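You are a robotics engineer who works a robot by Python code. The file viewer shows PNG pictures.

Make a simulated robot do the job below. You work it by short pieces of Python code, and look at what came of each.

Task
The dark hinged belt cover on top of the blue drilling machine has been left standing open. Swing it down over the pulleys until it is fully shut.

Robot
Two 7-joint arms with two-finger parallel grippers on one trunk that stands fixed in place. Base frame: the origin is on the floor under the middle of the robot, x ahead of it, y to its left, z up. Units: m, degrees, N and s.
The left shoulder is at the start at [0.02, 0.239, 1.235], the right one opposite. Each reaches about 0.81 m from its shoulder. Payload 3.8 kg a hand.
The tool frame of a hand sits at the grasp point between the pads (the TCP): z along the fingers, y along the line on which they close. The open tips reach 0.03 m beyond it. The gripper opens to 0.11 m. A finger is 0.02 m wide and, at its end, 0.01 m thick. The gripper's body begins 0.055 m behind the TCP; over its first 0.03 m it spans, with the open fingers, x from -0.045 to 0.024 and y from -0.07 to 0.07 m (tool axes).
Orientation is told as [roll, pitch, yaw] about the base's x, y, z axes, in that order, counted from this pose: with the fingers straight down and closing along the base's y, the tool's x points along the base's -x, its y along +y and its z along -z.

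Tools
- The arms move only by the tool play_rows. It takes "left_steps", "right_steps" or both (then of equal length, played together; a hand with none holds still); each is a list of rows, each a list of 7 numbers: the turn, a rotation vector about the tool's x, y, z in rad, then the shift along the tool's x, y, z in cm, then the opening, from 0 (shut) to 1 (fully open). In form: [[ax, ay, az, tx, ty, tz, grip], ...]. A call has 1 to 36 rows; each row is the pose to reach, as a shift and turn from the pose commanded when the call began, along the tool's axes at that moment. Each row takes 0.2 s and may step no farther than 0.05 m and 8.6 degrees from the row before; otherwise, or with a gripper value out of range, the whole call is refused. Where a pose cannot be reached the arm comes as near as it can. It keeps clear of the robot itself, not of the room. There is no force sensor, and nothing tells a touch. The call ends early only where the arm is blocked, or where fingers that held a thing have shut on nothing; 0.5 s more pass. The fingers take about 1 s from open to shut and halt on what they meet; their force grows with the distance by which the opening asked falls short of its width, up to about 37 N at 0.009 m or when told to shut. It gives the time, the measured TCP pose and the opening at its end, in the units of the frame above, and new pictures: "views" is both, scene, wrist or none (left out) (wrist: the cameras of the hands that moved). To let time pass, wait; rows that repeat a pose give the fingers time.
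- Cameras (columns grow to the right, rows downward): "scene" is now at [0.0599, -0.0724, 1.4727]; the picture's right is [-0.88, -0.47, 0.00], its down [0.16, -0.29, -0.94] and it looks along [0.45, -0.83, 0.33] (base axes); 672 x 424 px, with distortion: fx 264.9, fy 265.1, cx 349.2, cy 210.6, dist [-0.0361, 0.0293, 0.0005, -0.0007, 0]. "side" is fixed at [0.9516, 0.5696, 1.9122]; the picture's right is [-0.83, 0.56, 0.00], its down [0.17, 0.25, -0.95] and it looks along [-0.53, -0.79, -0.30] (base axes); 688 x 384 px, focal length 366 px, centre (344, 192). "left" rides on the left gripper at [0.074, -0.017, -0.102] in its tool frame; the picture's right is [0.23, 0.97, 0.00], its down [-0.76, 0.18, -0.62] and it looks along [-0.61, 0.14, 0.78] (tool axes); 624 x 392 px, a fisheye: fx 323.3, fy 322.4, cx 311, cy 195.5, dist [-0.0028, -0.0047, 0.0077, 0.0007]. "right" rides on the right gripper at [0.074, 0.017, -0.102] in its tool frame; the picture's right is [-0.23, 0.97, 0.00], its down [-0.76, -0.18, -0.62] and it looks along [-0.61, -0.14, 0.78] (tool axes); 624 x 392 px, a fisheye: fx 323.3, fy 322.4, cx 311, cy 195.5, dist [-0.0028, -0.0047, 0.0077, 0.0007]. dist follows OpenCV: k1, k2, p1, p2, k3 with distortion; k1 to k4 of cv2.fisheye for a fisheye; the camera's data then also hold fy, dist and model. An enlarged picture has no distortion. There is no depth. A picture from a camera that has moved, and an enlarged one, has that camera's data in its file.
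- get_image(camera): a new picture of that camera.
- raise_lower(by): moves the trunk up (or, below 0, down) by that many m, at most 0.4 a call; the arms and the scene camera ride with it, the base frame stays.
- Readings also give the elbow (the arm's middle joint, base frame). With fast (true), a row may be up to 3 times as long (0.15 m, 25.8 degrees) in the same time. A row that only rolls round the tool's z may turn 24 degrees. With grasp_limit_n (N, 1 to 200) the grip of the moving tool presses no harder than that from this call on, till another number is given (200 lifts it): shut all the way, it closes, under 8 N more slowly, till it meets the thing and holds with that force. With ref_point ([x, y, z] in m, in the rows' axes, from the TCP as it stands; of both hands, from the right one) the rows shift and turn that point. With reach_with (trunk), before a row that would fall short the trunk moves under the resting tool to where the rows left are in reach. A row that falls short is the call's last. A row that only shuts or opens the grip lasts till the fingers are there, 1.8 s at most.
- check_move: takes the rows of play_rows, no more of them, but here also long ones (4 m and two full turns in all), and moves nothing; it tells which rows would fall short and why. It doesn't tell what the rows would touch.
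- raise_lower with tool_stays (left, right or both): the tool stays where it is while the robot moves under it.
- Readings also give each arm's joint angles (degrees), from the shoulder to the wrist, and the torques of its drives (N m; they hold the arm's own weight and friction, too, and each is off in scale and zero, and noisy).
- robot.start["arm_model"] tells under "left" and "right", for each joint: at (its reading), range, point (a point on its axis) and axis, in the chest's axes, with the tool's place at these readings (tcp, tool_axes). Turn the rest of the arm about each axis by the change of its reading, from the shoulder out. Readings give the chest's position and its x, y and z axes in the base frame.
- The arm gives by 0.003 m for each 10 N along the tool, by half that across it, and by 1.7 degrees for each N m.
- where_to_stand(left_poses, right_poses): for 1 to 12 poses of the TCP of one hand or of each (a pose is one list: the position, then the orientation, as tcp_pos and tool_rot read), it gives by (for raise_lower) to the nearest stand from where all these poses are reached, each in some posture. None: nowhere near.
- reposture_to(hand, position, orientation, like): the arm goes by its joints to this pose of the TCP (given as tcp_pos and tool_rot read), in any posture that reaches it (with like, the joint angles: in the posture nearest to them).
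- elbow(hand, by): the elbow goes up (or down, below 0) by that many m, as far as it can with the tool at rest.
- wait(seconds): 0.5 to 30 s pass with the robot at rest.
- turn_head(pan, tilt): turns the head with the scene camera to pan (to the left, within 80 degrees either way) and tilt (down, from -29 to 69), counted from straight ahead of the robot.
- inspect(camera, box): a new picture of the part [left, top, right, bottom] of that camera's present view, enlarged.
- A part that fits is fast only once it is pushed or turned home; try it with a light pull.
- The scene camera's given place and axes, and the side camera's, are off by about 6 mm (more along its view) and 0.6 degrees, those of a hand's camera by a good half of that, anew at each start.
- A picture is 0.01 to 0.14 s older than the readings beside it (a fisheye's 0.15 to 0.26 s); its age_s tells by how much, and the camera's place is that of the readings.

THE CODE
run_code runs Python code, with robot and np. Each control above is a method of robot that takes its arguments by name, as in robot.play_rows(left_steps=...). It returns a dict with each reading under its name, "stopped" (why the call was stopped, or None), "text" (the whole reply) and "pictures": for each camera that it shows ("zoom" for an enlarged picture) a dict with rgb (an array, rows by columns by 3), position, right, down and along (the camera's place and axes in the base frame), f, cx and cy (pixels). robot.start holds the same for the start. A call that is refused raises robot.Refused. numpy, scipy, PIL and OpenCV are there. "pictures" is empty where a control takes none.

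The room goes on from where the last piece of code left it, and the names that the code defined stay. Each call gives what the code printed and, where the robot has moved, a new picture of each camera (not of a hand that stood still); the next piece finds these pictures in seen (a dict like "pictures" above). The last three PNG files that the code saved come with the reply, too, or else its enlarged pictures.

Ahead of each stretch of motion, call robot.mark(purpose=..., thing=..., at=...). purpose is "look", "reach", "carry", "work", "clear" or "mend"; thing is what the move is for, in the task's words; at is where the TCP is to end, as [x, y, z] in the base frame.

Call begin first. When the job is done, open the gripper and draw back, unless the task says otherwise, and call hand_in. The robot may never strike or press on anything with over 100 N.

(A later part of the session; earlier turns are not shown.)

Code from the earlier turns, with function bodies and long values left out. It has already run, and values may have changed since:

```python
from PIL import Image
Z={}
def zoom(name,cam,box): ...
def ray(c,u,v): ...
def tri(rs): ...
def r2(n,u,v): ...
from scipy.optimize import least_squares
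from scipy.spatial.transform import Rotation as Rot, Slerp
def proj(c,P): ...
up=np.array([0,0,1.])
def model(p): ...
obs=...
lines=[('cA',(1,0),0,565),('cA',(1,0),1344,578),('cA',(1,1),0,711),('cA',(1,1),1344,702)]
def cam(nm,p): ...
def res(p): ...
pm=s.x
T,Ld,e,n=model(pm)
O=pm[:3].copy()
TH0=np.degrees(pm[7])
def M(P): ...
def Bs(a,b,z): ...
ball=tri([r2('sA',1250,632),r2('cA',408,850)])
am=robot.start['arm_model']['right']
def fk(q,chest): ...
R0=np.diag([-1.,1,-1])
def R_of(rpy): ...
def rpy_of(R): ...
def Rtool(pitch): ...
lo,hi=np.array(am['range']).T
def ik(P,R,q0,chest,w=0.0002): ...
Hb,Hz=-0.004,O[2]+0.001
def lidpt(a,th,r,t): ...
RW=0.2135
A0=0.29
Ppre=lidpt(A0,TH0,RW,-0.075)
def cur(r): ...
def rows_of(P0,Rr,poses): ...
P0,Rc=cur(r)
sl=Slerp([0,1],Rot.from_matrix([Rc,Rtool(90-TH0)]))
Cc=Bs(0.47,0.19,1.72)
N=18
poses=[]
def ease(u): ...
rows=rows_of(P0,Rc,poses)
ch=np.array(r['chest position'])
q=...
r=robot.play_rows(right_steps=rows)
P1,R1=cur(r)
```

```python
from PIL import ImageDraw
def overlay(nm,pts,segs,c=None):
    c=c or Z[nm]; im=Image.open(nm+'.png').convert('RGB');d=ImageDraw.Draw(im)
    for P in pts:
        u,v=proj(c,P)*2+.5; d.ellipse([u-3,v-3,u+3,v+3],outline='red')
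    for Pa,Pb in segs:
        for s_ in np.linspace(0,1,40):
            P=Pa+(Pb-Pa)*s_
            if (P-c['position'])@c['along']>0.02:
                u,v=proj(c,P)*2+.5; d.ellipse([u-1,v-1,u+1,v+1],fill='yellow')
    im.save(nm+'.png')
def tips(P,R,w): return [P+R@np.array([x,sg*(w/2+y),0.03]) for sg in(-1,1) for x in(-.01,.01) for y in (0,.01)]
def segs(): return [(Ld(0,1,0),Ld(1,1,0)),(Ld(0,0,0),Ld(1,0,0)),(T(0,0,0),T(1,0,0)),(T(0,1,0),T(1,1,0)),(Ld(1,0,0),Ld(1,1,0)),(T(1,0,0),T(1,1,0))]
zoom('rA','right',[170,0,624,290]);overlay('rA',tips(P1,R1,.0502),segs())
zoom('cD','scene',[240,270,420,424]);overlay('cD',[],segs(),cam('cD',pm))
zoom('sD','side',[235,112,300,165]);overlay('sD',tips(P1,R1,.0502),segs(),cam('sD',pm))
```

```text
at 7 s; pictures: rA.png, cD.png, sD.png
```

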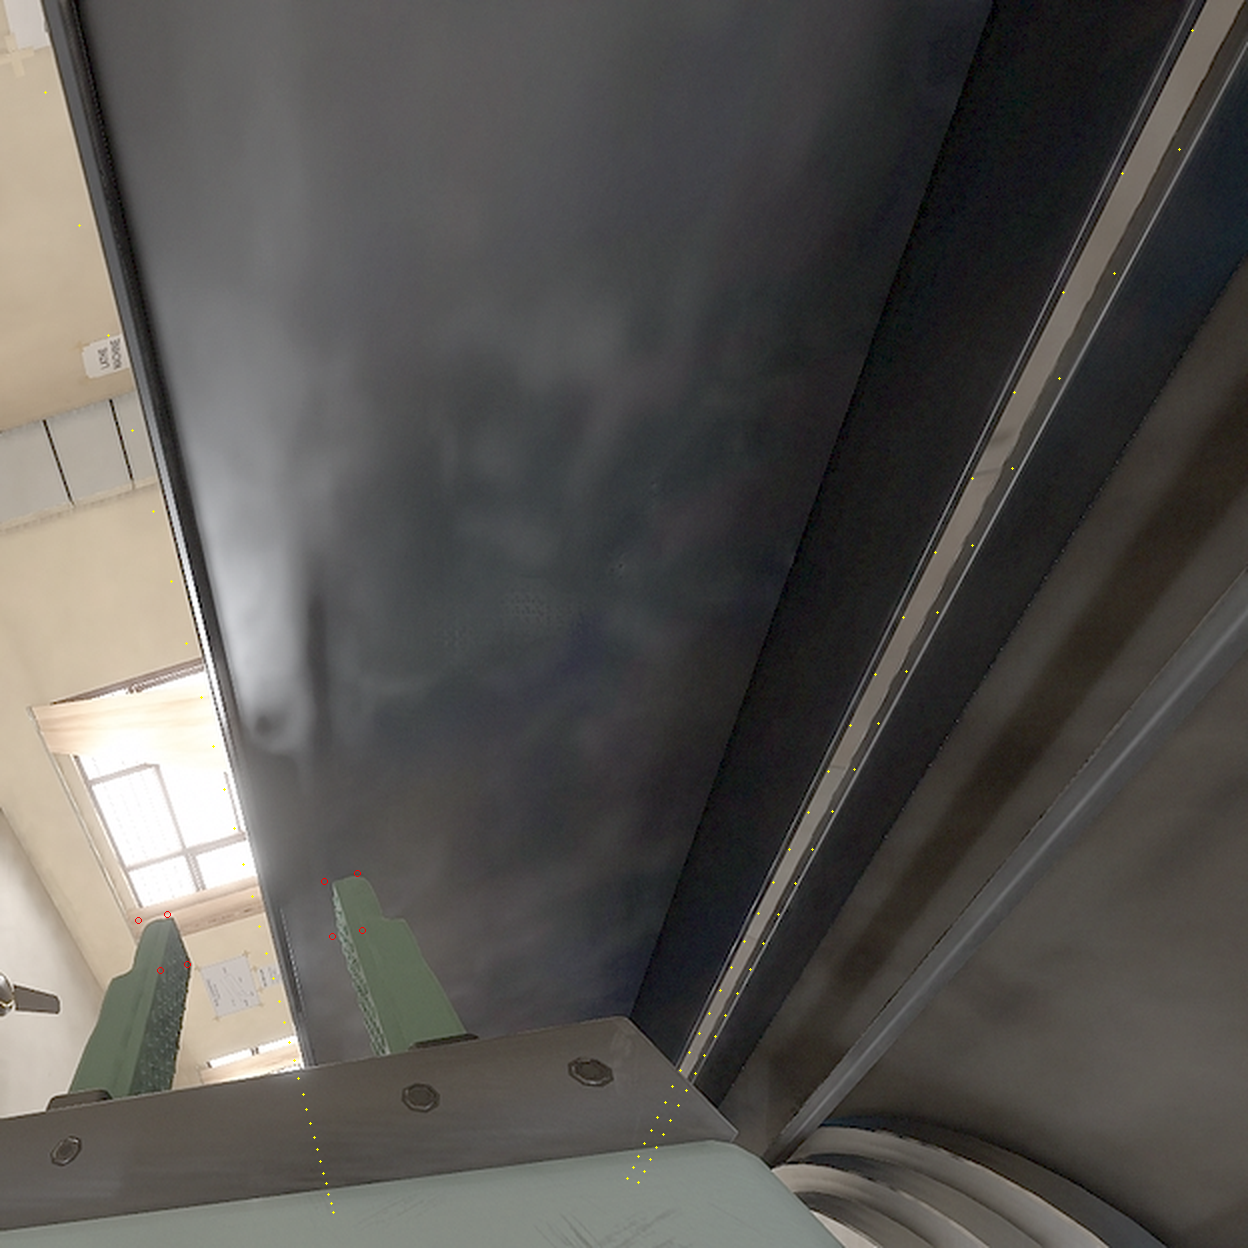

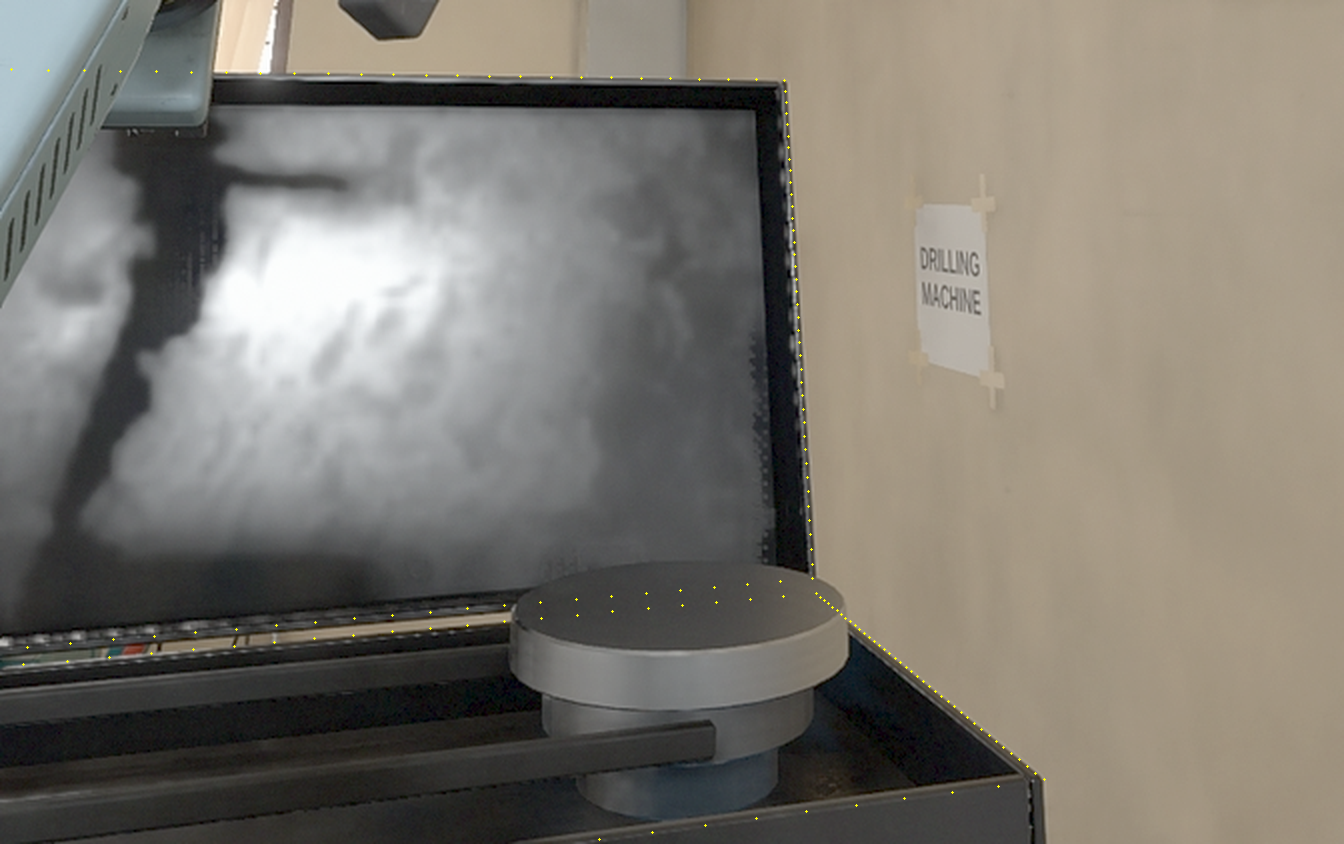

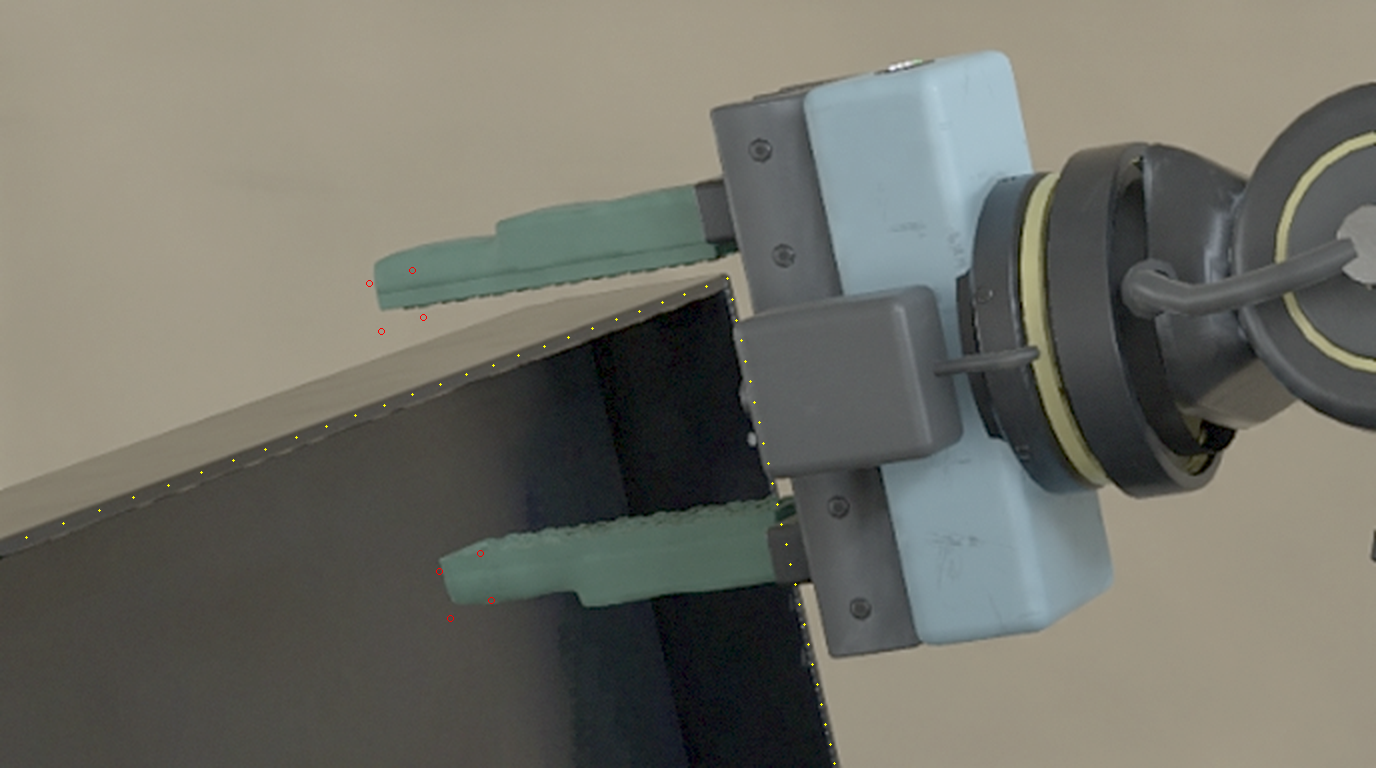

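```python
def cam(nm,p):
    c=dict(Z[nm]); k={'s':11,'c':17,'r':23}[nm[0]]
    B=np.c_[c['right'],c['down'],c['along']]
    R=Rot.from_rotvec(B@p[k+3:k+6]).as_matrix()
    c['position']=c['position']+B@p[k:k+3]
    for a in('right','down','along'): c[a]=R@c[a]
    return c
obs2=obs+[('cC','L',(0,1,0),361,157),('cD','L',(1,1,0),786,81),('cD','T',(1,1,0),1042,777),('sD','L',(1,1,0),727,274)]
obs2[0]=('sC','L',(0,1,0),194,467)
ln2=[(a,'T',b,c,d) for a,b,c,d in lines]+[('rA','L',(1,0),46,0),('rA','L',(1,0),163,487),('rA','L',(1,0),302,1066),('rA','L',(0,0),1203,0),('rA','L',(0,0),679,1068),('rA','T',(0,0),1246,12),('rA','T',(0,0),688,1077)]
fo=[('sD',[-.009,-.0251,.03],382,310),('sD',[-.009,.0251,.03],440,558),('rA',[.009,-.0251,.03],171,917),('rA',[.009,.0251,.03],330,882),('rA',[-.009,-.0251,.03],190,963)]
def res(p):
    T,Ld,e,n=model(p); r=[]
    for nm,k,abc,u,v in obs2:
        r+=list((proj(cam(nm,p),(T if k=='T' else Ld)(*abc))*2+.5-[u,v])/2.5)
    for nm,k,bc,u,v in ln2:
        F=T if k=='T' else Ld
        c=cam(nm,p);a=proj(c,F(0.2,*bc))*2+.5;b=proj(c,F(.7,*bc))*2+.5
        d=(b-a)/np.linalg.norm(b-a); q=np.array([u,v])-a
        r.append((d[0]*q[1]-d[1]*q[0])/2.5)
    for nm,x,u,v in fo: r+=list((proj(cam(nm,p),P1+R1@np.array(x))*2+.5-[u,v])/4)
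    for k,sc in ((11,1),(17,1),(23,.5)): r+=list(p[k:k+3]/0.005/sc)+list(p[k+3:k+6]/0.007/sc)
    return np.array(r)
s=least_squares(res,np.r_[pm[:11],np.zeros(18)]);pm2=s.x
print(pm2.round(4),np.degrees(pm2[[3,7]]),np.abs(s.fun).max())
T,Ld,e2,n2=model(pm2)
for abc in [(.5,0,0),(.5,1,0),(.5,1,1)]: print(abc,M(T(*abc)).round(4),M(Ld(*abc)).round(4))
```

```text
[ 7.7870e-01 -3.0250e-01  1.5039e+00 -2.3550e+00  5.6750e-01  2.1070e-01
  3.4000e-02  1.7392e+00  5.5500e-02 -4.0000e-03  4.8000e-03 -8.0000e-04
  4.0000e-03  4.3000e-03  5.3000e-03  4.8000e-03  5.4000e-03  2.0000e-03
  3.9000e-03  2.0000e-03  3.0000e-04  3.9000e-03  4.8000e-03 -1.2000e-03
  6.0000e-04 -2.1000e-03 -5.0000e-04  2.4000e-03 -4.0000e-04] [-134.93154991   99.64661641] 2.5498372367988984
(0.5, 0, 0) [ 0.2863 -0.0017  1.5039] [ 0.2863 -0.0057  1.5087]
(0.5, 1, 0) [0.2862 0.2089 1.5039] [ 0.2863 -0.041   1.7164]
(0.5, 1, 1) [0.2862 0.2089 1.47  ] [ 0.2864 -0.0957  1.7071]
at 7 s; pictures: none, as the robot has not moved
```

```python
Hb,Hz,TH0=-0.005,1.5048,99.7; RW=0.2125; A0=0.288; TG=0.010
Pg=lidpt(A0,TH0,RW,TG); Rg=Rtool(90-TH0)
sl=Slerp([0,1],Rot.from_matrix([R1,Rg]))
poses=[]
for i in range(1,7):
    s_=ease(i/6); poses.append((P1+(Pg-P1)*s_,sl(s_).as_matrix(),0.45-0.2*s_))
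poses.append((Pg,Rg,0))
swing=[(lidpt(A0,th,RW,TG),Rtool(90-th),0) for th in np.linspace(TH0,58,13)[1:]]
chk=robot.check_move(right_steps=rows_of(P1,R1,poses+swing))['text'];print(chk)
if 'every row is in reach' in chk:
    robot.mark(purpose='reach',thing='belt cover',at=[float(x) for x in Pg])
    r=robot.play_rows(right_steps=rows_of(P1,R1,poses),grasp_limit_n=20);print(r['text'])
    P2,R2=cur(r);print(M(P2),M(Pg),np.degrees(Rot.from_matrix(R2.T@Rg).as_rotvec()),M(r['right_elbow']))
    zoom('sE','side',[170,110,300,200])
```

```text
every row is in reach
time_s: 9.7
left_tcp_pos: [0.4656, 0.2411, 1.6509]
left_tool_rot: [-0.1, -0.1, 0.1]
left_grip_width: 0.1098
left_joint angles: [147.0, 13.0, -139.8, 40.8, -33.2, 115.2, -164.5]
left_joint torques: [15.02, -0.9, 2.42, -3.79, -0.05, -0.07, 0.04]
left_elbow: [0.2117, 0.2908, 1.6926]
right_tcp_pos: [0.6095, -0.5408, 1.7141]
right_tool_rot: [-80.3, 0.0, 45.2]
right_grip_width: 0.004
right_joint angles: [104.4, 0.0, 42.4, 54.1, 117.5, 56.7, 83.8]
right_joint torques: [16.9, 0.24, -2.96, 2.06, 0.0, -0.93, -0.04]
right_elbow: [0.3276, -0.2588, 1.5383]
right joints allow a turn about the tool's z of: [90.0, -280.0]
trunk travel left (down, up): [-0.532, 0.038]
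chest position: [0.0007, -0.0001, 1.4347]
chest axes: [[1.0, 0.0, 0.0004], [0.0, 1.0, -0.0005], [-0.0004, 0.0005, 1.0]]
head pan, tilt: [-61.7, -19.3]
[ 0.29080768 -0.0502568   1.7141    ] [ 0.288      -0.05066103  1.71257709] [9.48483115e-15 1.00161961e-01 1.71209975e-02] [0.29005227 0.34848001 1.5383    ]
at 10 s; pictures: scene, right, side, sE.png
```

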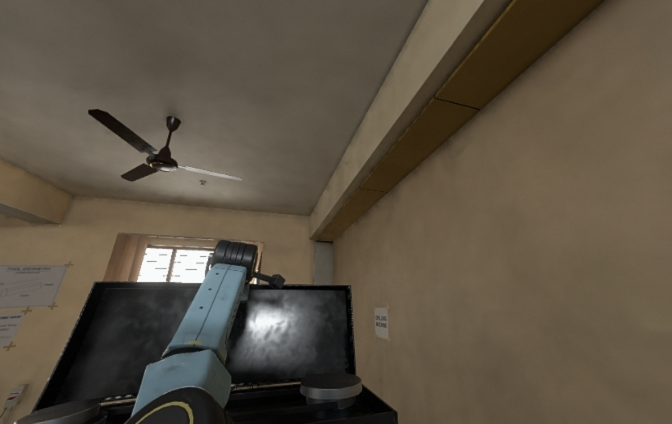

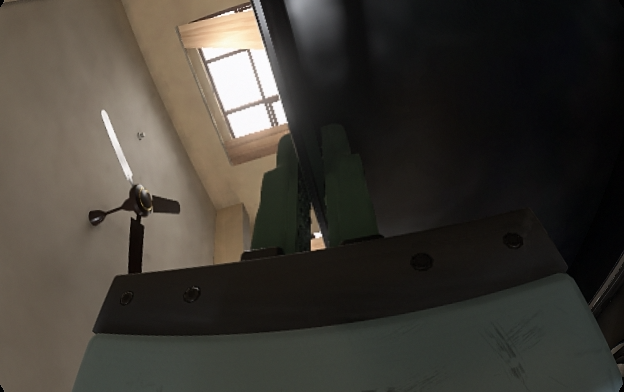

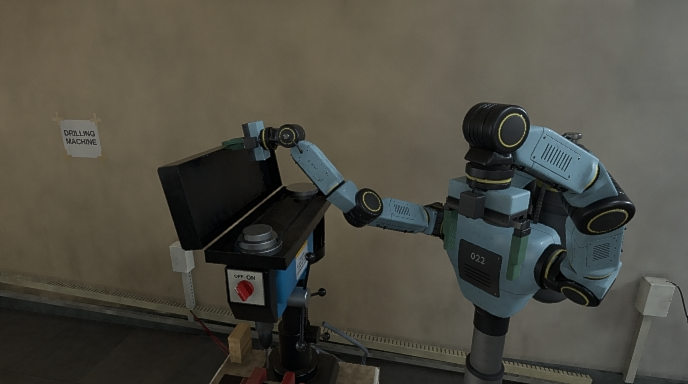

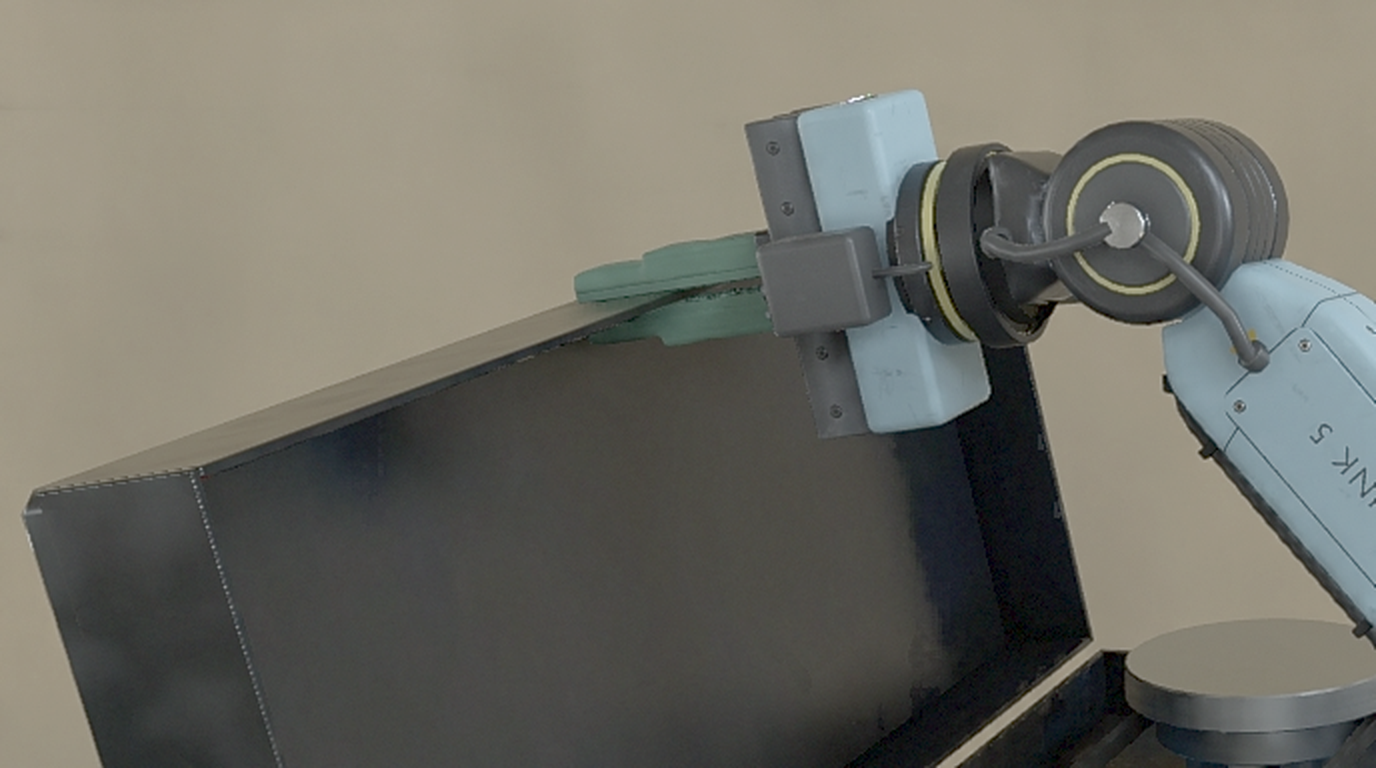

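```python
ch=np.array(r['chest position']);qn=np.array(r['right_joint angles'])
def ik2(P,R,q0,j2):
    f=lambda q:(lambda o:np.r_[o[0]-P,0.2*Rot.from_matrix(o[1]@R.T).as_rotvec(),0.001*(q[1]-j2)])(fk(q,ch))
    s=least_squares(f,np.clip(q0,lo+.01,hi-.01),bounds=(lo,hi));return s.x,np.linalg.norm(s.fun[:6])
def clr(q):
    o=fk(q,ch);a,b=M(o[2][3]),M(o[2][5])
    return min(np.hypot(*(a+(b-a)*s_-[0,.209,z])[1:]) for s_ in np.linspace(0,1,30) for z in(1.47,1.504))
print('now',clr(qn))
for th in (85,70,60):
    for j2 in (-22,-12,0,10):
        q,err=ik2(lidpt(A0,th,RW,TG),Rtool(90-th),qn,j2)
        print(th,q.round(0),round(err,4),M(fk(q,ch)[2][3]).round(3),round(clr(q),3))
```

```text
now 0.12060874939464604
85 [110. -22.  71.  80. 118.  31.  52.] 0.0 [0.223 0.444 1.552] 0.161
85 [ 94. -12.  43.  80. 127.  47.  69.] 0.0 [0.235 0.389 1.481] 0.119
85 [ 87.  -0.  24.  80. 136.  59.  82.] 0.0 [0.273 0.342 1.442] 0.085
85 [ 83.  10.  11.  80. 145.  66.  91.] 0.0 [0.312 0.311 1.427] 0.063
70 [ 86. -22.  44.  98. 144.  35.  50.] 0.0 [0.204 0.434 1.434] 0.116
70 [ 78. -12.  30.  98. 142.  44.  67.] 0.0 [0.232 0.393 1.394] 0.097
70 [ 73.  -0.  17.  98. 143.  52.  82.] 0.0 [0.275 0.35  1.366] 0.078
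70 [ 71.  10.   8.  98. 145.  59.  93.] 0.0 [0.317 0.319 1.357] 0.065
60 [ 75. -22.  37. 107. 157.  31.  46.] 0.0 [0.206 0.44  1.377] 0.098
60 [ 68. -12.  26. 107. 149.  37.  66.] 0.0 [0.238 0.402 1.342] 0.089
60 [ 64.  -0.  15. 107. 144.  44.  84.] 0.0 [0.285 0.361 1.318] 0.078
60 [ 62.  10.   7. 107. 144.  51.  96.] 0.0 [0.328 0.33  1.312] 0.07
at 10 s; pictures: none, as the robot has not moved
```

```python
TH1=60
swing=[(lidpt(A0,th,RW,TG),Rtool(90-th),0) for th in [TH0+(TH1-TH0)*ease(i/14) for i in range(1,15)]]
robot.mark(purpose='work',thing='belt cover',at=[float(x) for x in swing[-1][0]])
r=robot.play_rows(right_steps=rows_of(Pg,Rg,swing));print(r['text'])
Pc,Rc,_=swing[-1]
P3,R3=cur(r);print(M(P3),M(Pc),np.degrees(Rot.from_matrix(R3.T@Rc).as_rotvec()),M(r['right_elbow']))
def lsegs(th): return [(lidpt(.0026,th,.004,0),lidpt(.0026,th,.2145,0)),(lidpt(.0026,th,.2145,0),lidpt(.57,th,.2145,0)),(lidpt(.0026,th,.2145,.0555),lidpt(.57,th,.2145,.0555))]
zoom('sF','side',[180,120,350,280]);overlay('sF',[],lsegs(TH1),cam('sF',pm2))
```

```text
time_s: 13.0
left_tcp_pos: [0.4662, 0.2397, 1.6487]
left_tool_rot: [-0.1, -0.1, 0.1]
left_grip_width: 0.1098
left_joint angles: [147.2, 13.2, -139.8, 41.4, -33.2, 114.8, -164.3]
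left_joint torques: [15.2, -0.98, 2.41, -4.06, -0.07, -0.01, 0.04]
left_elbow: [0.2126, 0.2931, 1.6915]
right_tcp_pos: [0.5092, -0.4408, 1.6958]
right_tool_rot: [-119.3, 0.3, 45.5]
right_grip_width: 0.0041
right_joint angles: [67.1, -7.7, 22.3, 107.1, 148.0, 40.3, 71.5]
right_joint torques: [13.67, 0.36, -1.84, 2.59, -0.03, -0.29, 0.08]
right_elbow: [0.3304, -0.2091, 1.3379]
right joints allow a turn about the tool's z of: [130.0, -330.0]
trunk travel left (down, up): [-0.532, 0.038]
chest position: [-0.0002, -0.0003, 1.4364]
chest axes: [[1.0, 0.0, -0.0001], [0.0, 1.0, -0.0002], [0.0001, 0.0002, 1.0]]
head pan, tilt: [-61.7, -19.3]
[0.2907766  0.09137685 1.6958    ] [0.288      0.09258975 1.6938304 ] [0.69894411 0.49744051 0.06203986] [0.25287228 0.38157952 1.3379    ]
at 13 s; pictures: scene, right, side, sF.png
```

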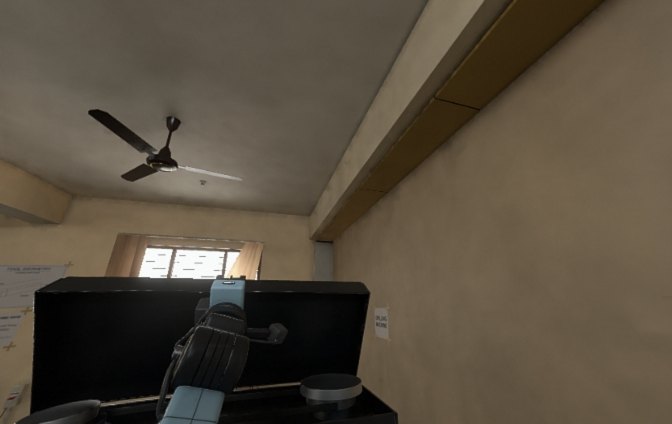

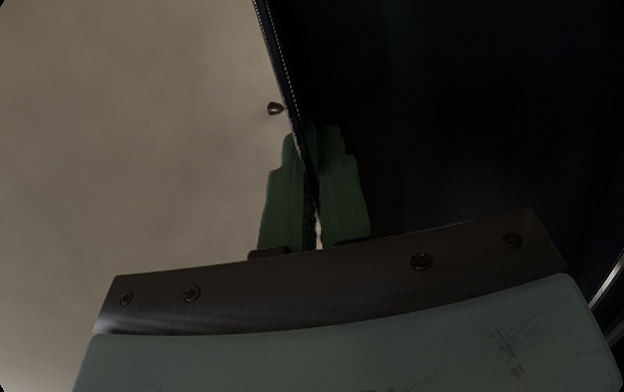

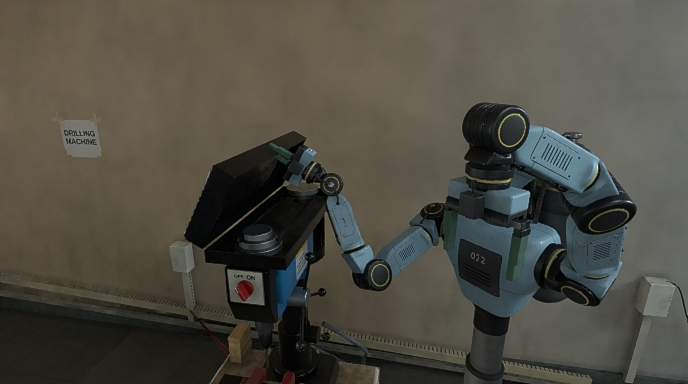

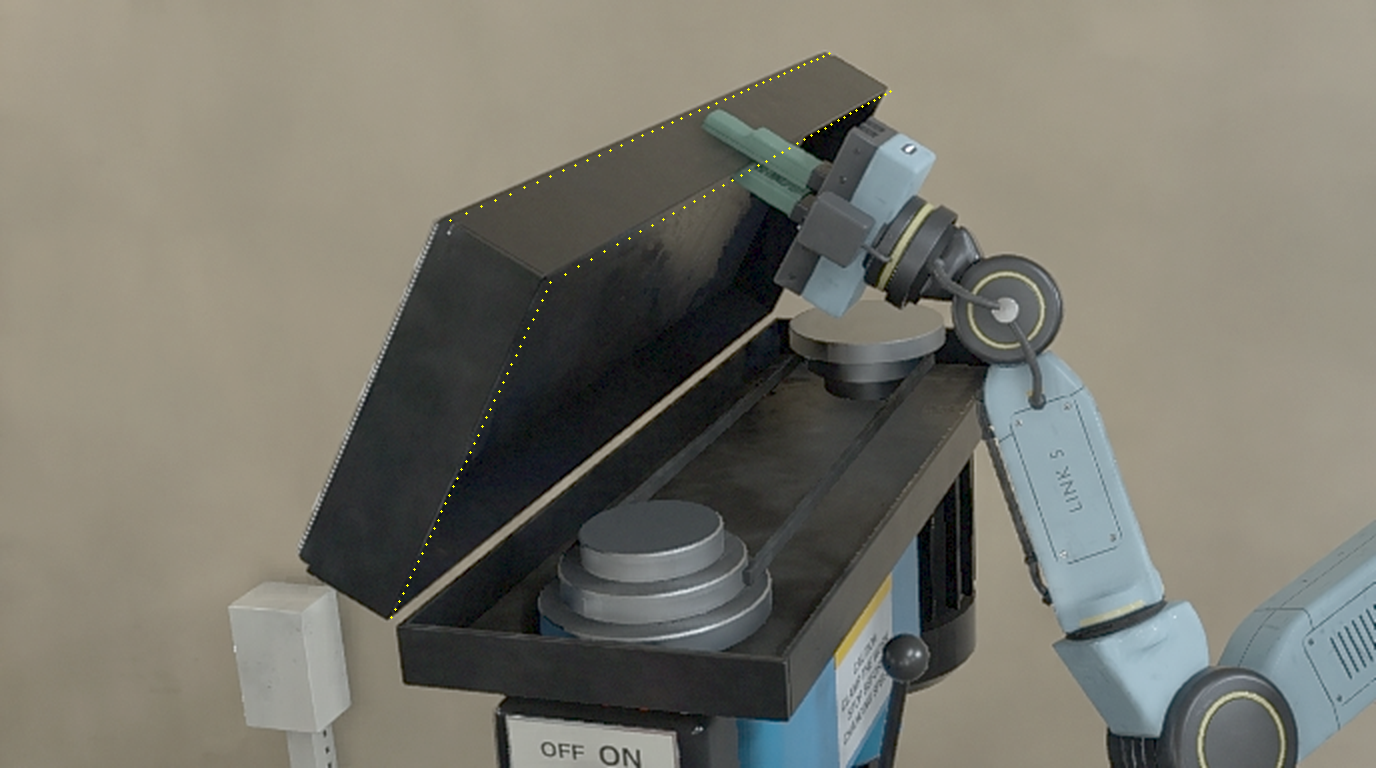

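```python
def fork(th,pitch,w,d,slack=0):
    R=Rtool(pitch); return lidpt(A0,th,0.2105,0)-R[:,1]*(w/2-slack)+R[:,2]*(d-0.03),R,w/0.11
def upper_gap(P,R,g,th):
    w=g*.11; pts=[R.T@(lidpt(A0,th,.2145,t)-P) for t in np.linspace(0,.0555,30)]
    v=[p[1]+w/2 for p in pts if p[2]<0.031]
    return min(v) if v else 9
poses=[(Pc,Rc,0.014/.11)];ths=[60]
for i in range(1,12):
    s_=ease(i/11); th=60-11*s_
    poses.append(fork(th,30*(1-s_),0.014+0.062*s_,0.04+0.005*s_,0.005*(1-s_)));ths.append(th)
for p,th in zip(poses,ths): print(M(p[0]).round(3),round(upper_gap(*p,60),4),round(upper_gap(*p,th),4))
rows=rows_of(Pc,Rc,poses)
chk=robot.check_move(right_steps=rows)['text'];print(chk)
if 'every row is in reach' in chk and min(upper_gap(*p,60) for p in poses)>0.002:
    robot.mark(purpose='work',thing='belt cover',at=[float(x) for x in poses[-1][0]])
    r=robot.play_rows(right_steps=rows);print(r['text'])
    Pc,Rc,_=poses[-1]
    P3,R3=cur(r);print(M(P3),M(Pc),np.degrees(Rot.from_matrix(R3.T@Rc).as_rotvec()),M(r['right_elbow']))
    zoom('sF','side',[180,120,350,280]);overlay('sF',[],lsegs(49),cam('sF',pm2))
```

```text
[0.288 0.093 1.694] 0.005 0.005
[0.288 0.095 1.694] 0.0076 0.0072
[0.288 0.098 1.695] 0.011 0.01
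[0.288 0.102 1.696] 0.0151 0.0135
[0.288 0.105 1.697] 0.0193 0.017
[0.288 0.109 1.698] 0.0238 0.0206
[0.288 0.112 1.699] 0.0283 0.0241
[0.288 0.114 1.7  ] 0.0319 0.0264
[0.288 0.116 1.701] 0.0352 0.0292
[0.288 0.117 1.701] 0.038 0.0315
[0.288 0.118 1.702] 0.0395 0.0344
[0.288 0.118 1.702] 0.0405 0.0366
every row is in reach
time_s: 16.1
left_tcp_pos: [0.466, 0.2395, 1.6488]
left_tool_rot: [-0.1, -0.1, 0.1]
left_grip_width: 0.1098
left_joint angles: [147.1, 13.1, -139.8, 41.2, -33.2, 114.9, -164.3]
left_joint torques: [14.82, -1.32, 2.47, -4.21, -0.06, -0.03, 0.03]
left_elbow: [0.2126, 0.2931, 1.6915]
right_tcp_pos: [0.4912, -0.4228, 1.7016]
right_tool_rot: [-90.3, 0.1, 45.6]
right_grip_width: 0.0759
right_joint angles: [82.8, -12.6, 20.6, 103.5, 129.2, 75.6, 71.8]
right_joint torques: [15.81, -0.09, -2.78, 1.49, 0.43, -0.92, -0.06]
right_elbow: [0.339, -0.178, 1.426]
right joints allow a turn about the tool's z of: [100.0, -280.0]
trunk travel left (down, up): [-0.532, 0.038]
chest position: [-0.0004, -0.0004, 1.436]
chest axes: [[1.0, 0.0, 0.0], [0.0, 1.0, -0.0001], [0.0, 0.0001, 1.0]]
head pan, tilt: [-61.7, -19.3]
[0.29073289 0.11683266 1.7016    ] [0.288      0.11810043 1.70166637] [-0.30043575  0.50187522  0.09868591] [0.22477286 0.3974412  1.426     ]
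at 16 s; pictures: scene, right, side, sF.png
```

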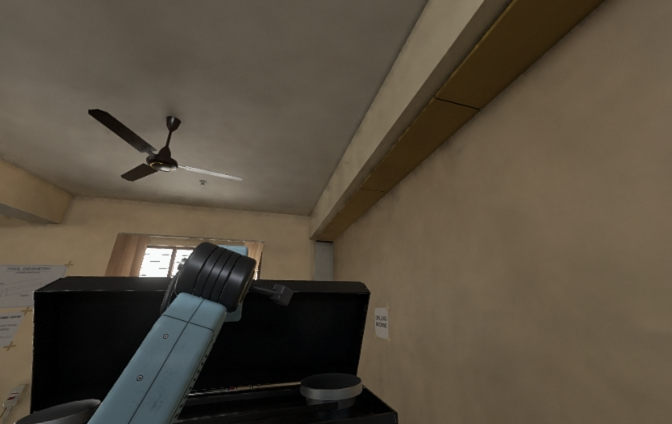

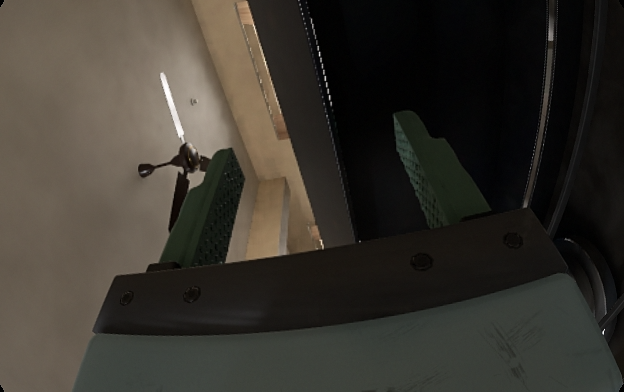

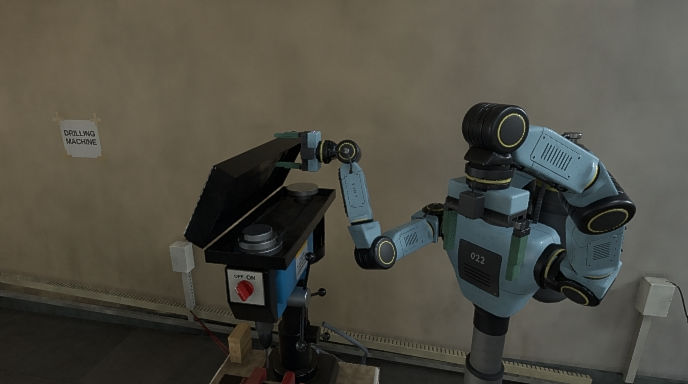

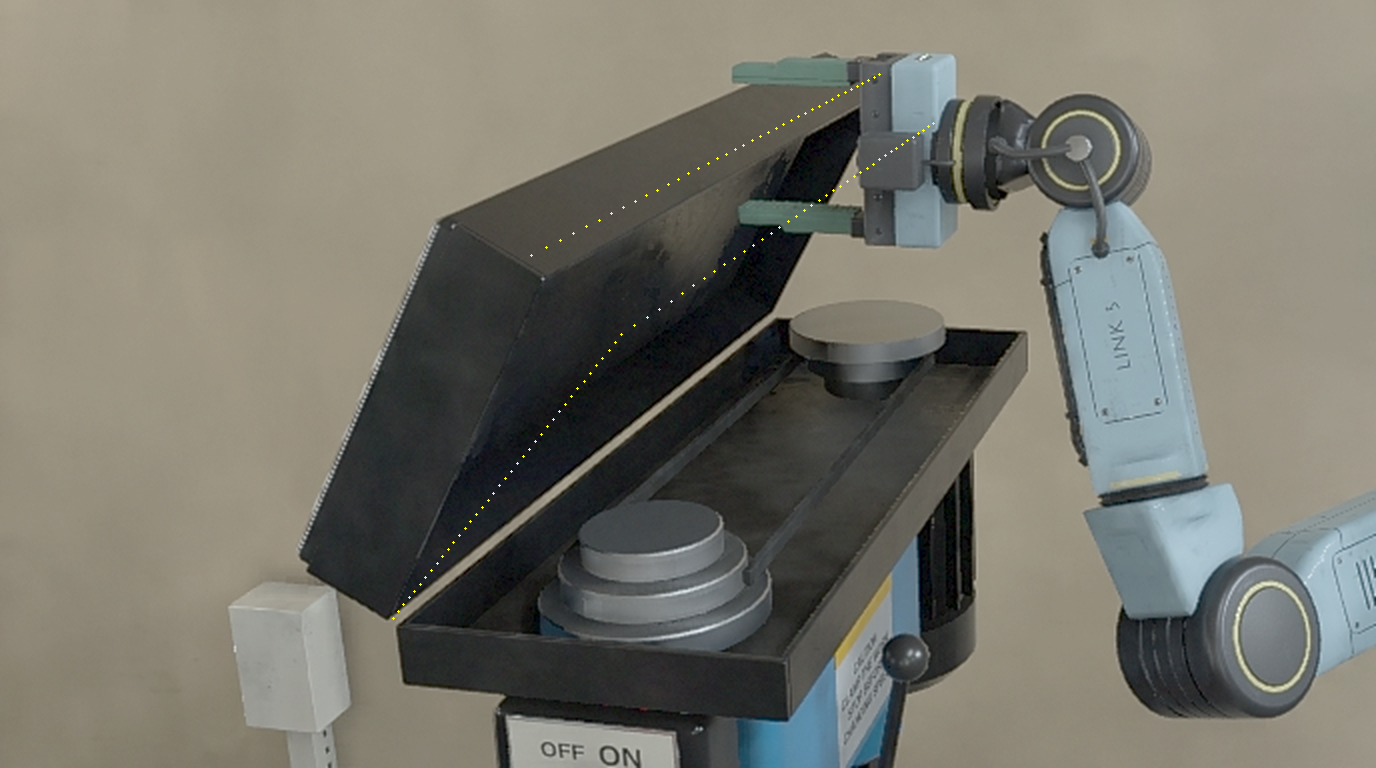

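```python
WF=0.076
def over(th,pitch,d,c=0):
    R=Rtool(pitch); return lidpt(A0,th,0.2115,0.0555)+R[:,1]*(WF/2-c)+R[:,2]*(d-0.03),R,WF/0.11
v=Rc.T@(Pc-lidpt(A0,61,0.2115,0.0555)); c0=WF/2-v[1]; d0=v[2]+0.03;print(c0,d0)
poses=[]
for i in range(1,8):
    u=i/7; poses.append(over(61,-20*ease(u),d0+(0.021-d0)*np.sin(ease(u)*np.pi/2),c0*np.cos(u*np.pi/2)))
for i in range(1,15):
    poses.append(over(61-41*ease(i/14),-20,0.021))
q=np.array(r['right_joint angles'])
for p in poses+[over(10,-25,.02),over(0,-30,.02)]:
    q,err=ik2(p[0],p[1],q,-8);print(M(p[0]).round(3),q.round(0),round(err,4),M(fk(q,ch)[2][3]).round(3),round(clr(q),3))
rows=rows_of(Pc,Rc,poses)
chk=robot.check_move(right_steps=rows)['text'];print(chk)
if 'every row is in reach' in chk:
    robot.mark(purpose='work',thing='belt cover',at=[float(x) for x in poses[-1][0]])
    r=robot.play_rows(right_steps=rows);print(r['text'])
    Pc,Rc,_=poses[-1]
    P3,R3=cur(r);print(M(P3),M(Pc),np.degrees(Rot.from_matrix(R3.T@Rc).as_rotvec()),M(r['right_elbow']))
    zoom('sF','side',[190,150,370,280]);overlay('sF',[],lsegs(20),cam('sF',pm2))
```

```text
0.022977364653239594 -0.03910458466663794
[0.288 0.109 1.703] [ 83.  -8.  17. 100. 131.  80.  76.] 0.0 [0.24  0.378 1.425] 0.142
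[0.288 0.097 1.703] [ 86.  -8.  19.  97. 129.  81.  76.] 0.0 [0.24  0.377 1.438] 0.14
[0.288 0.084 1.702] [ 88.  -8.  22.  92. 128.  81.  76.] 0.0 [0.241 0.376 1.452] 0.138
[0.288 0.074 1.698] [ 90.  -8.  24.  89. 126.  82.  76.] 0.0 [0.243 0.376 1.465] 0.138
[0.288 0.069 1.693] [ 92.  -8.  25.  86. 125.  84.  77.] 0.0 [0.244 0.376 1.474] 0.139
[0.288 0.068 1.688] [ 93.  -8.  26.  85. 123.  86.  77.] 0.0 [0.245 0.376 1.48 ] 0.141
[0.288 0.07  1.684] [ 94.  -8.  26.  84. 123.  88.  77.] 0.0 [0.245 0.377 1.482] 0.142
[0.288 0.077 1.682] [ 93.  -8.  25.  86. 123.  89.  77.] 0.0 [0.244 0.377 1.477] 0.142
[0.288 0.085 1.68 ] [ 92.  -8.  23.  88. 124.  91.  77.] 0.0 [0.243 0.377 1.471] 0.143
[0.288 0.095 1.676] [ 90.  -8.  22.  90. 124.  93.  76.] 0.0 [0.242 0.377 1.464] 0.143
[0.288 0.106 1.672] [ 89.  -8.  20.  93. 125.  95.  76.] 0.0 [0.241 0.377 1.456] 0.145
[0.288 0.118 1.666] [ 87.  -8.  18.  96. 125.  97.  76.] 0.0 [0.24  0.377 1.447] 0.146
[0.288 0.13  1.659] [ 85.  -8.  16.  99. 125. 100.  76.] 0.0 [0.239 0.378 1.438] 0.149
[0.288 0.141 1.652] [ 84.  -8.  14. 102. 126. 102.  76.] 0.0 [0.239 0.379 1.428] 0.151
[0.288 0.152 1.643] [ 82.  -8.  12. 106. 126. 104.  76.] 0.0 [0.239 0.38  1.418] 0.154
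[0.288 0.163 1.635] [ 80.  -8.  11. 108. 126. 105.  76.] 0.0 [0.239 0.381 1.407] 0.157
[0.288 0.172 1.626] [ 78.  -8.   9. 111. 125. 107.  76.] 0.0 [0.239 0.382 1.397] 0.161
[0.288 0.18  1.617] [ 76.  -8.   8. 114. 125. 108.  76.] 0.0 [0.239 0.384 1.388] 0.164
[0.288 0.187 1.609] [ 75.  -8.   7. 116. 125. 109.  76.] 0.0 [0.24  0.385 1.38 ] 0.167
[0.288 0.192 1.602] [ 74.  -8.   6. 117. 125. 110.  76.] 0.0 [0.241 0.386 1.372] 0.17
[0.288 0.196 1.597] [ 72.  -8.   5. 119. 125. 111.  76.] 0.0 [0.241 0.387 1.367] 0.172
[0.288 0.219 1.566] [ 70. -11.   5. 123. 120. 115.  74.] 0.0009 [0.234 0.403 1.352] 0.187
[0.288 0.234 1.532] [ 66. -16.   6. 126. 115. 115.  71.] 0.0024 [0.223 0.431 1.335] 0.202
every row is in reach
time_s: 20.5
left_tcp_pos: [0.4658, 0.2392, 1.6491]
left_tool_rot: [-0.1, -0.1, 0.1]
left_grip_width: 0.1098
left_joint angles: [147.0, 13.0, -139.8, 40.8, -33.2, 115.2, -164.5]
left_joint torques: [14.43, -1.71, 2.41, -4.06, -0.06, -0.07, 0.03]
left_elbow: [0.2122, 0.2966, 1.6874]
right_tcp_pos: [0.4371, -0.3695, 1.5996]
right_tool_rot: [-70.4, -0.1, 45.3]
right_grip_width: 0.0764
right_joint angles: [74.0, -15.1, 11.5, 118.6, 120.1, 103.4, 70.6]
right_joint torques: [13.51, -0.86, -1.98, 0.66, 0.17, -0.2, -0.06]
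right_elbow: [0.3298, -0.1613, 1.3749]
right joints allow a turn about the tool's z of: [100.0, -250.0]
trunk travel left (down, up): [-0.532, 0.038]
chest position: [0.0005, -0.0001, 1.4344]
chest axes: [[1.0, 0.0, 0.0001], [0.0, 1.0, 0.0001], [-0.0001, -0.0001, 1.0]]
head pan, tilt: [-61.7, -19.3]
[0.29116817 0.19277678 1.5996    ] [0.288      0.19621687 1.59666006] [-0.39982354  0.22356955 -0.02579351] [0.21943812 0.41574613 1.3749    ]
at 21 s; pictures: scene, right, side, sF.png
```

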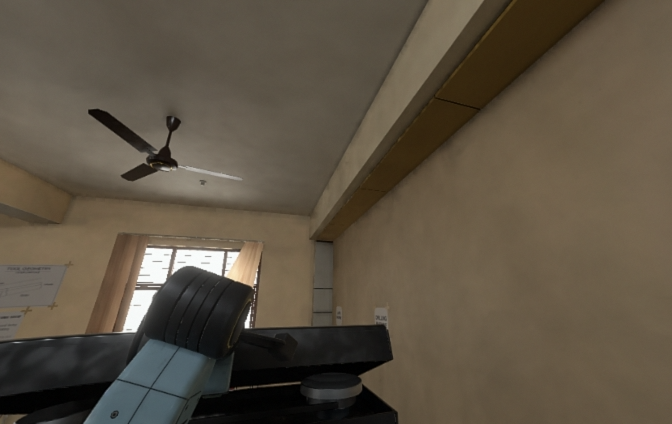

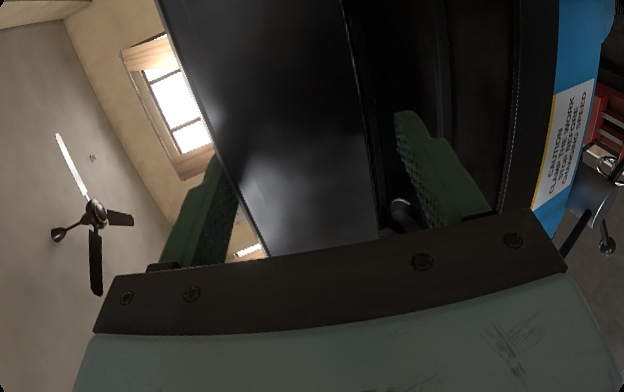

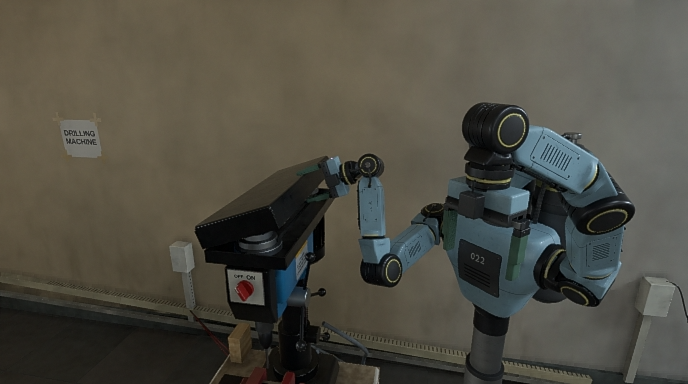

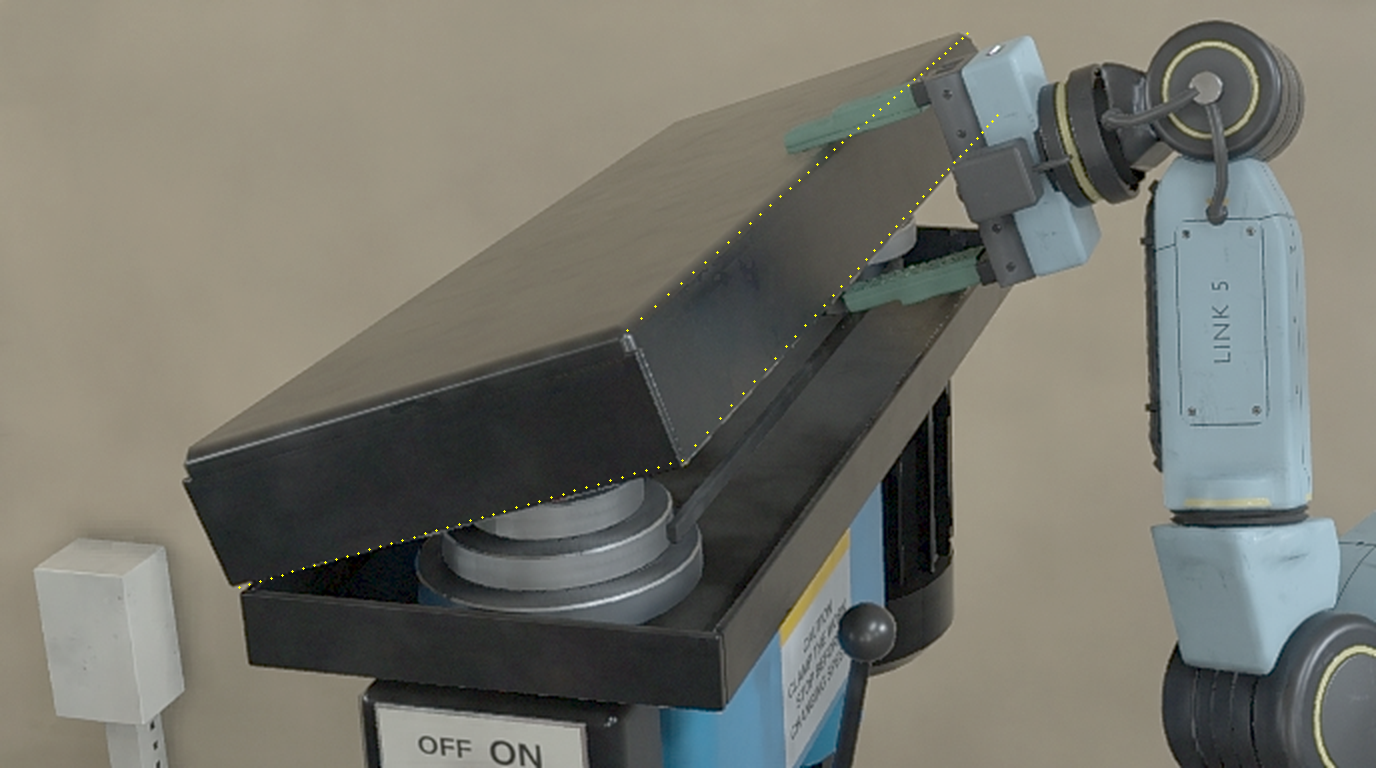

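```python
zoom('sG','side',[285,158,345,208]);overlay('sG',tips(Pc,Rc,WF),lsegs(20)+[(T(0,1,0),T(1,1,0))],cam('sG',pm2))
zoom('rB','right',[130,0,600,290]);overlay('rB',tips(P3,R3,WF),lsegs(20)+[(T(0,1,0),T(1,1,0)),(T(0,1,1),T(1,1,1))],cam('rB',pm2))
def tipon(th,pitch,rr,c=0):
    R=Rtool(pitch); return lidpt(A0,th,rr,0.0555+c)+R[:,1]*WF/2-R[:,2]*0.03,R,WF/0.11
poses=[]
for i in range(1,13):
    u=ease(i/12); k=min(1,u/0.55); k=np.sin(k*np.pi/2)
    poses.append(tipon(20*(1-u),-20-9*k,0.1905+0.009*k))
for P,R,g in poses: print(M(P).round(3),'lower tip',M(P+R@[0,WF/2,.03]).round(3),M(P+R@[0,WF/2+.01,.03]).round(3))
print(robot.check_move(right_steps=rows_of(Pc,Rc,poses))['text'])
```

```text
[0.288 0.2   1.595] lower tip [0.288 0.186 1.549] [0.288 0.19  1.54 ]
[0.288 0.205 1.593] lower tip [0.288 0.192 1.546] [0.288 0.196 1.537]
[0.288 0.211 1.59 ] lower tip [0.288 0.2   1.543] [0.288 0.204 1.534]
[0.288 0.217 1.586] lower tip [0.288 0.207 1.539] [0.288 0.212 1.53 ]
[0.288 0.222 1.581] lower tip [0.288 0.214 1.534] [0.288 0.218 1.525]
[0.288 0.226 1.575] lower tip [0.288 0.218 1.528] [0.288 0.223 1.519]
[0.288 0.23  1.569] lower tip [0.288 0.222 1.521] [0.288 0.227 1.512]
[0.288 0.232 1.562] lower tip [0.288 0.225 1.514] [0.288 0.229 1.505]
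[0.288 0.235 1.556] lower tip [0.288 0.227 1.508] [0.288 0.232 1.499]
[0.288 0.237 1.55 ] lower tip [0.288 0.229 1.502] [0.288 0.234 1.493]
[0.288 0.238 1.545] lower tip [0.288 0.23  1.497] [0.288 0.235 1.489]
[0.288 0.239 1.542] lower tip [0.288 0.231 1.494] [0.288 0.236 1.485]
every row is in reach
at 21 s; pictures: scene, side, sG.png, rB.png
```

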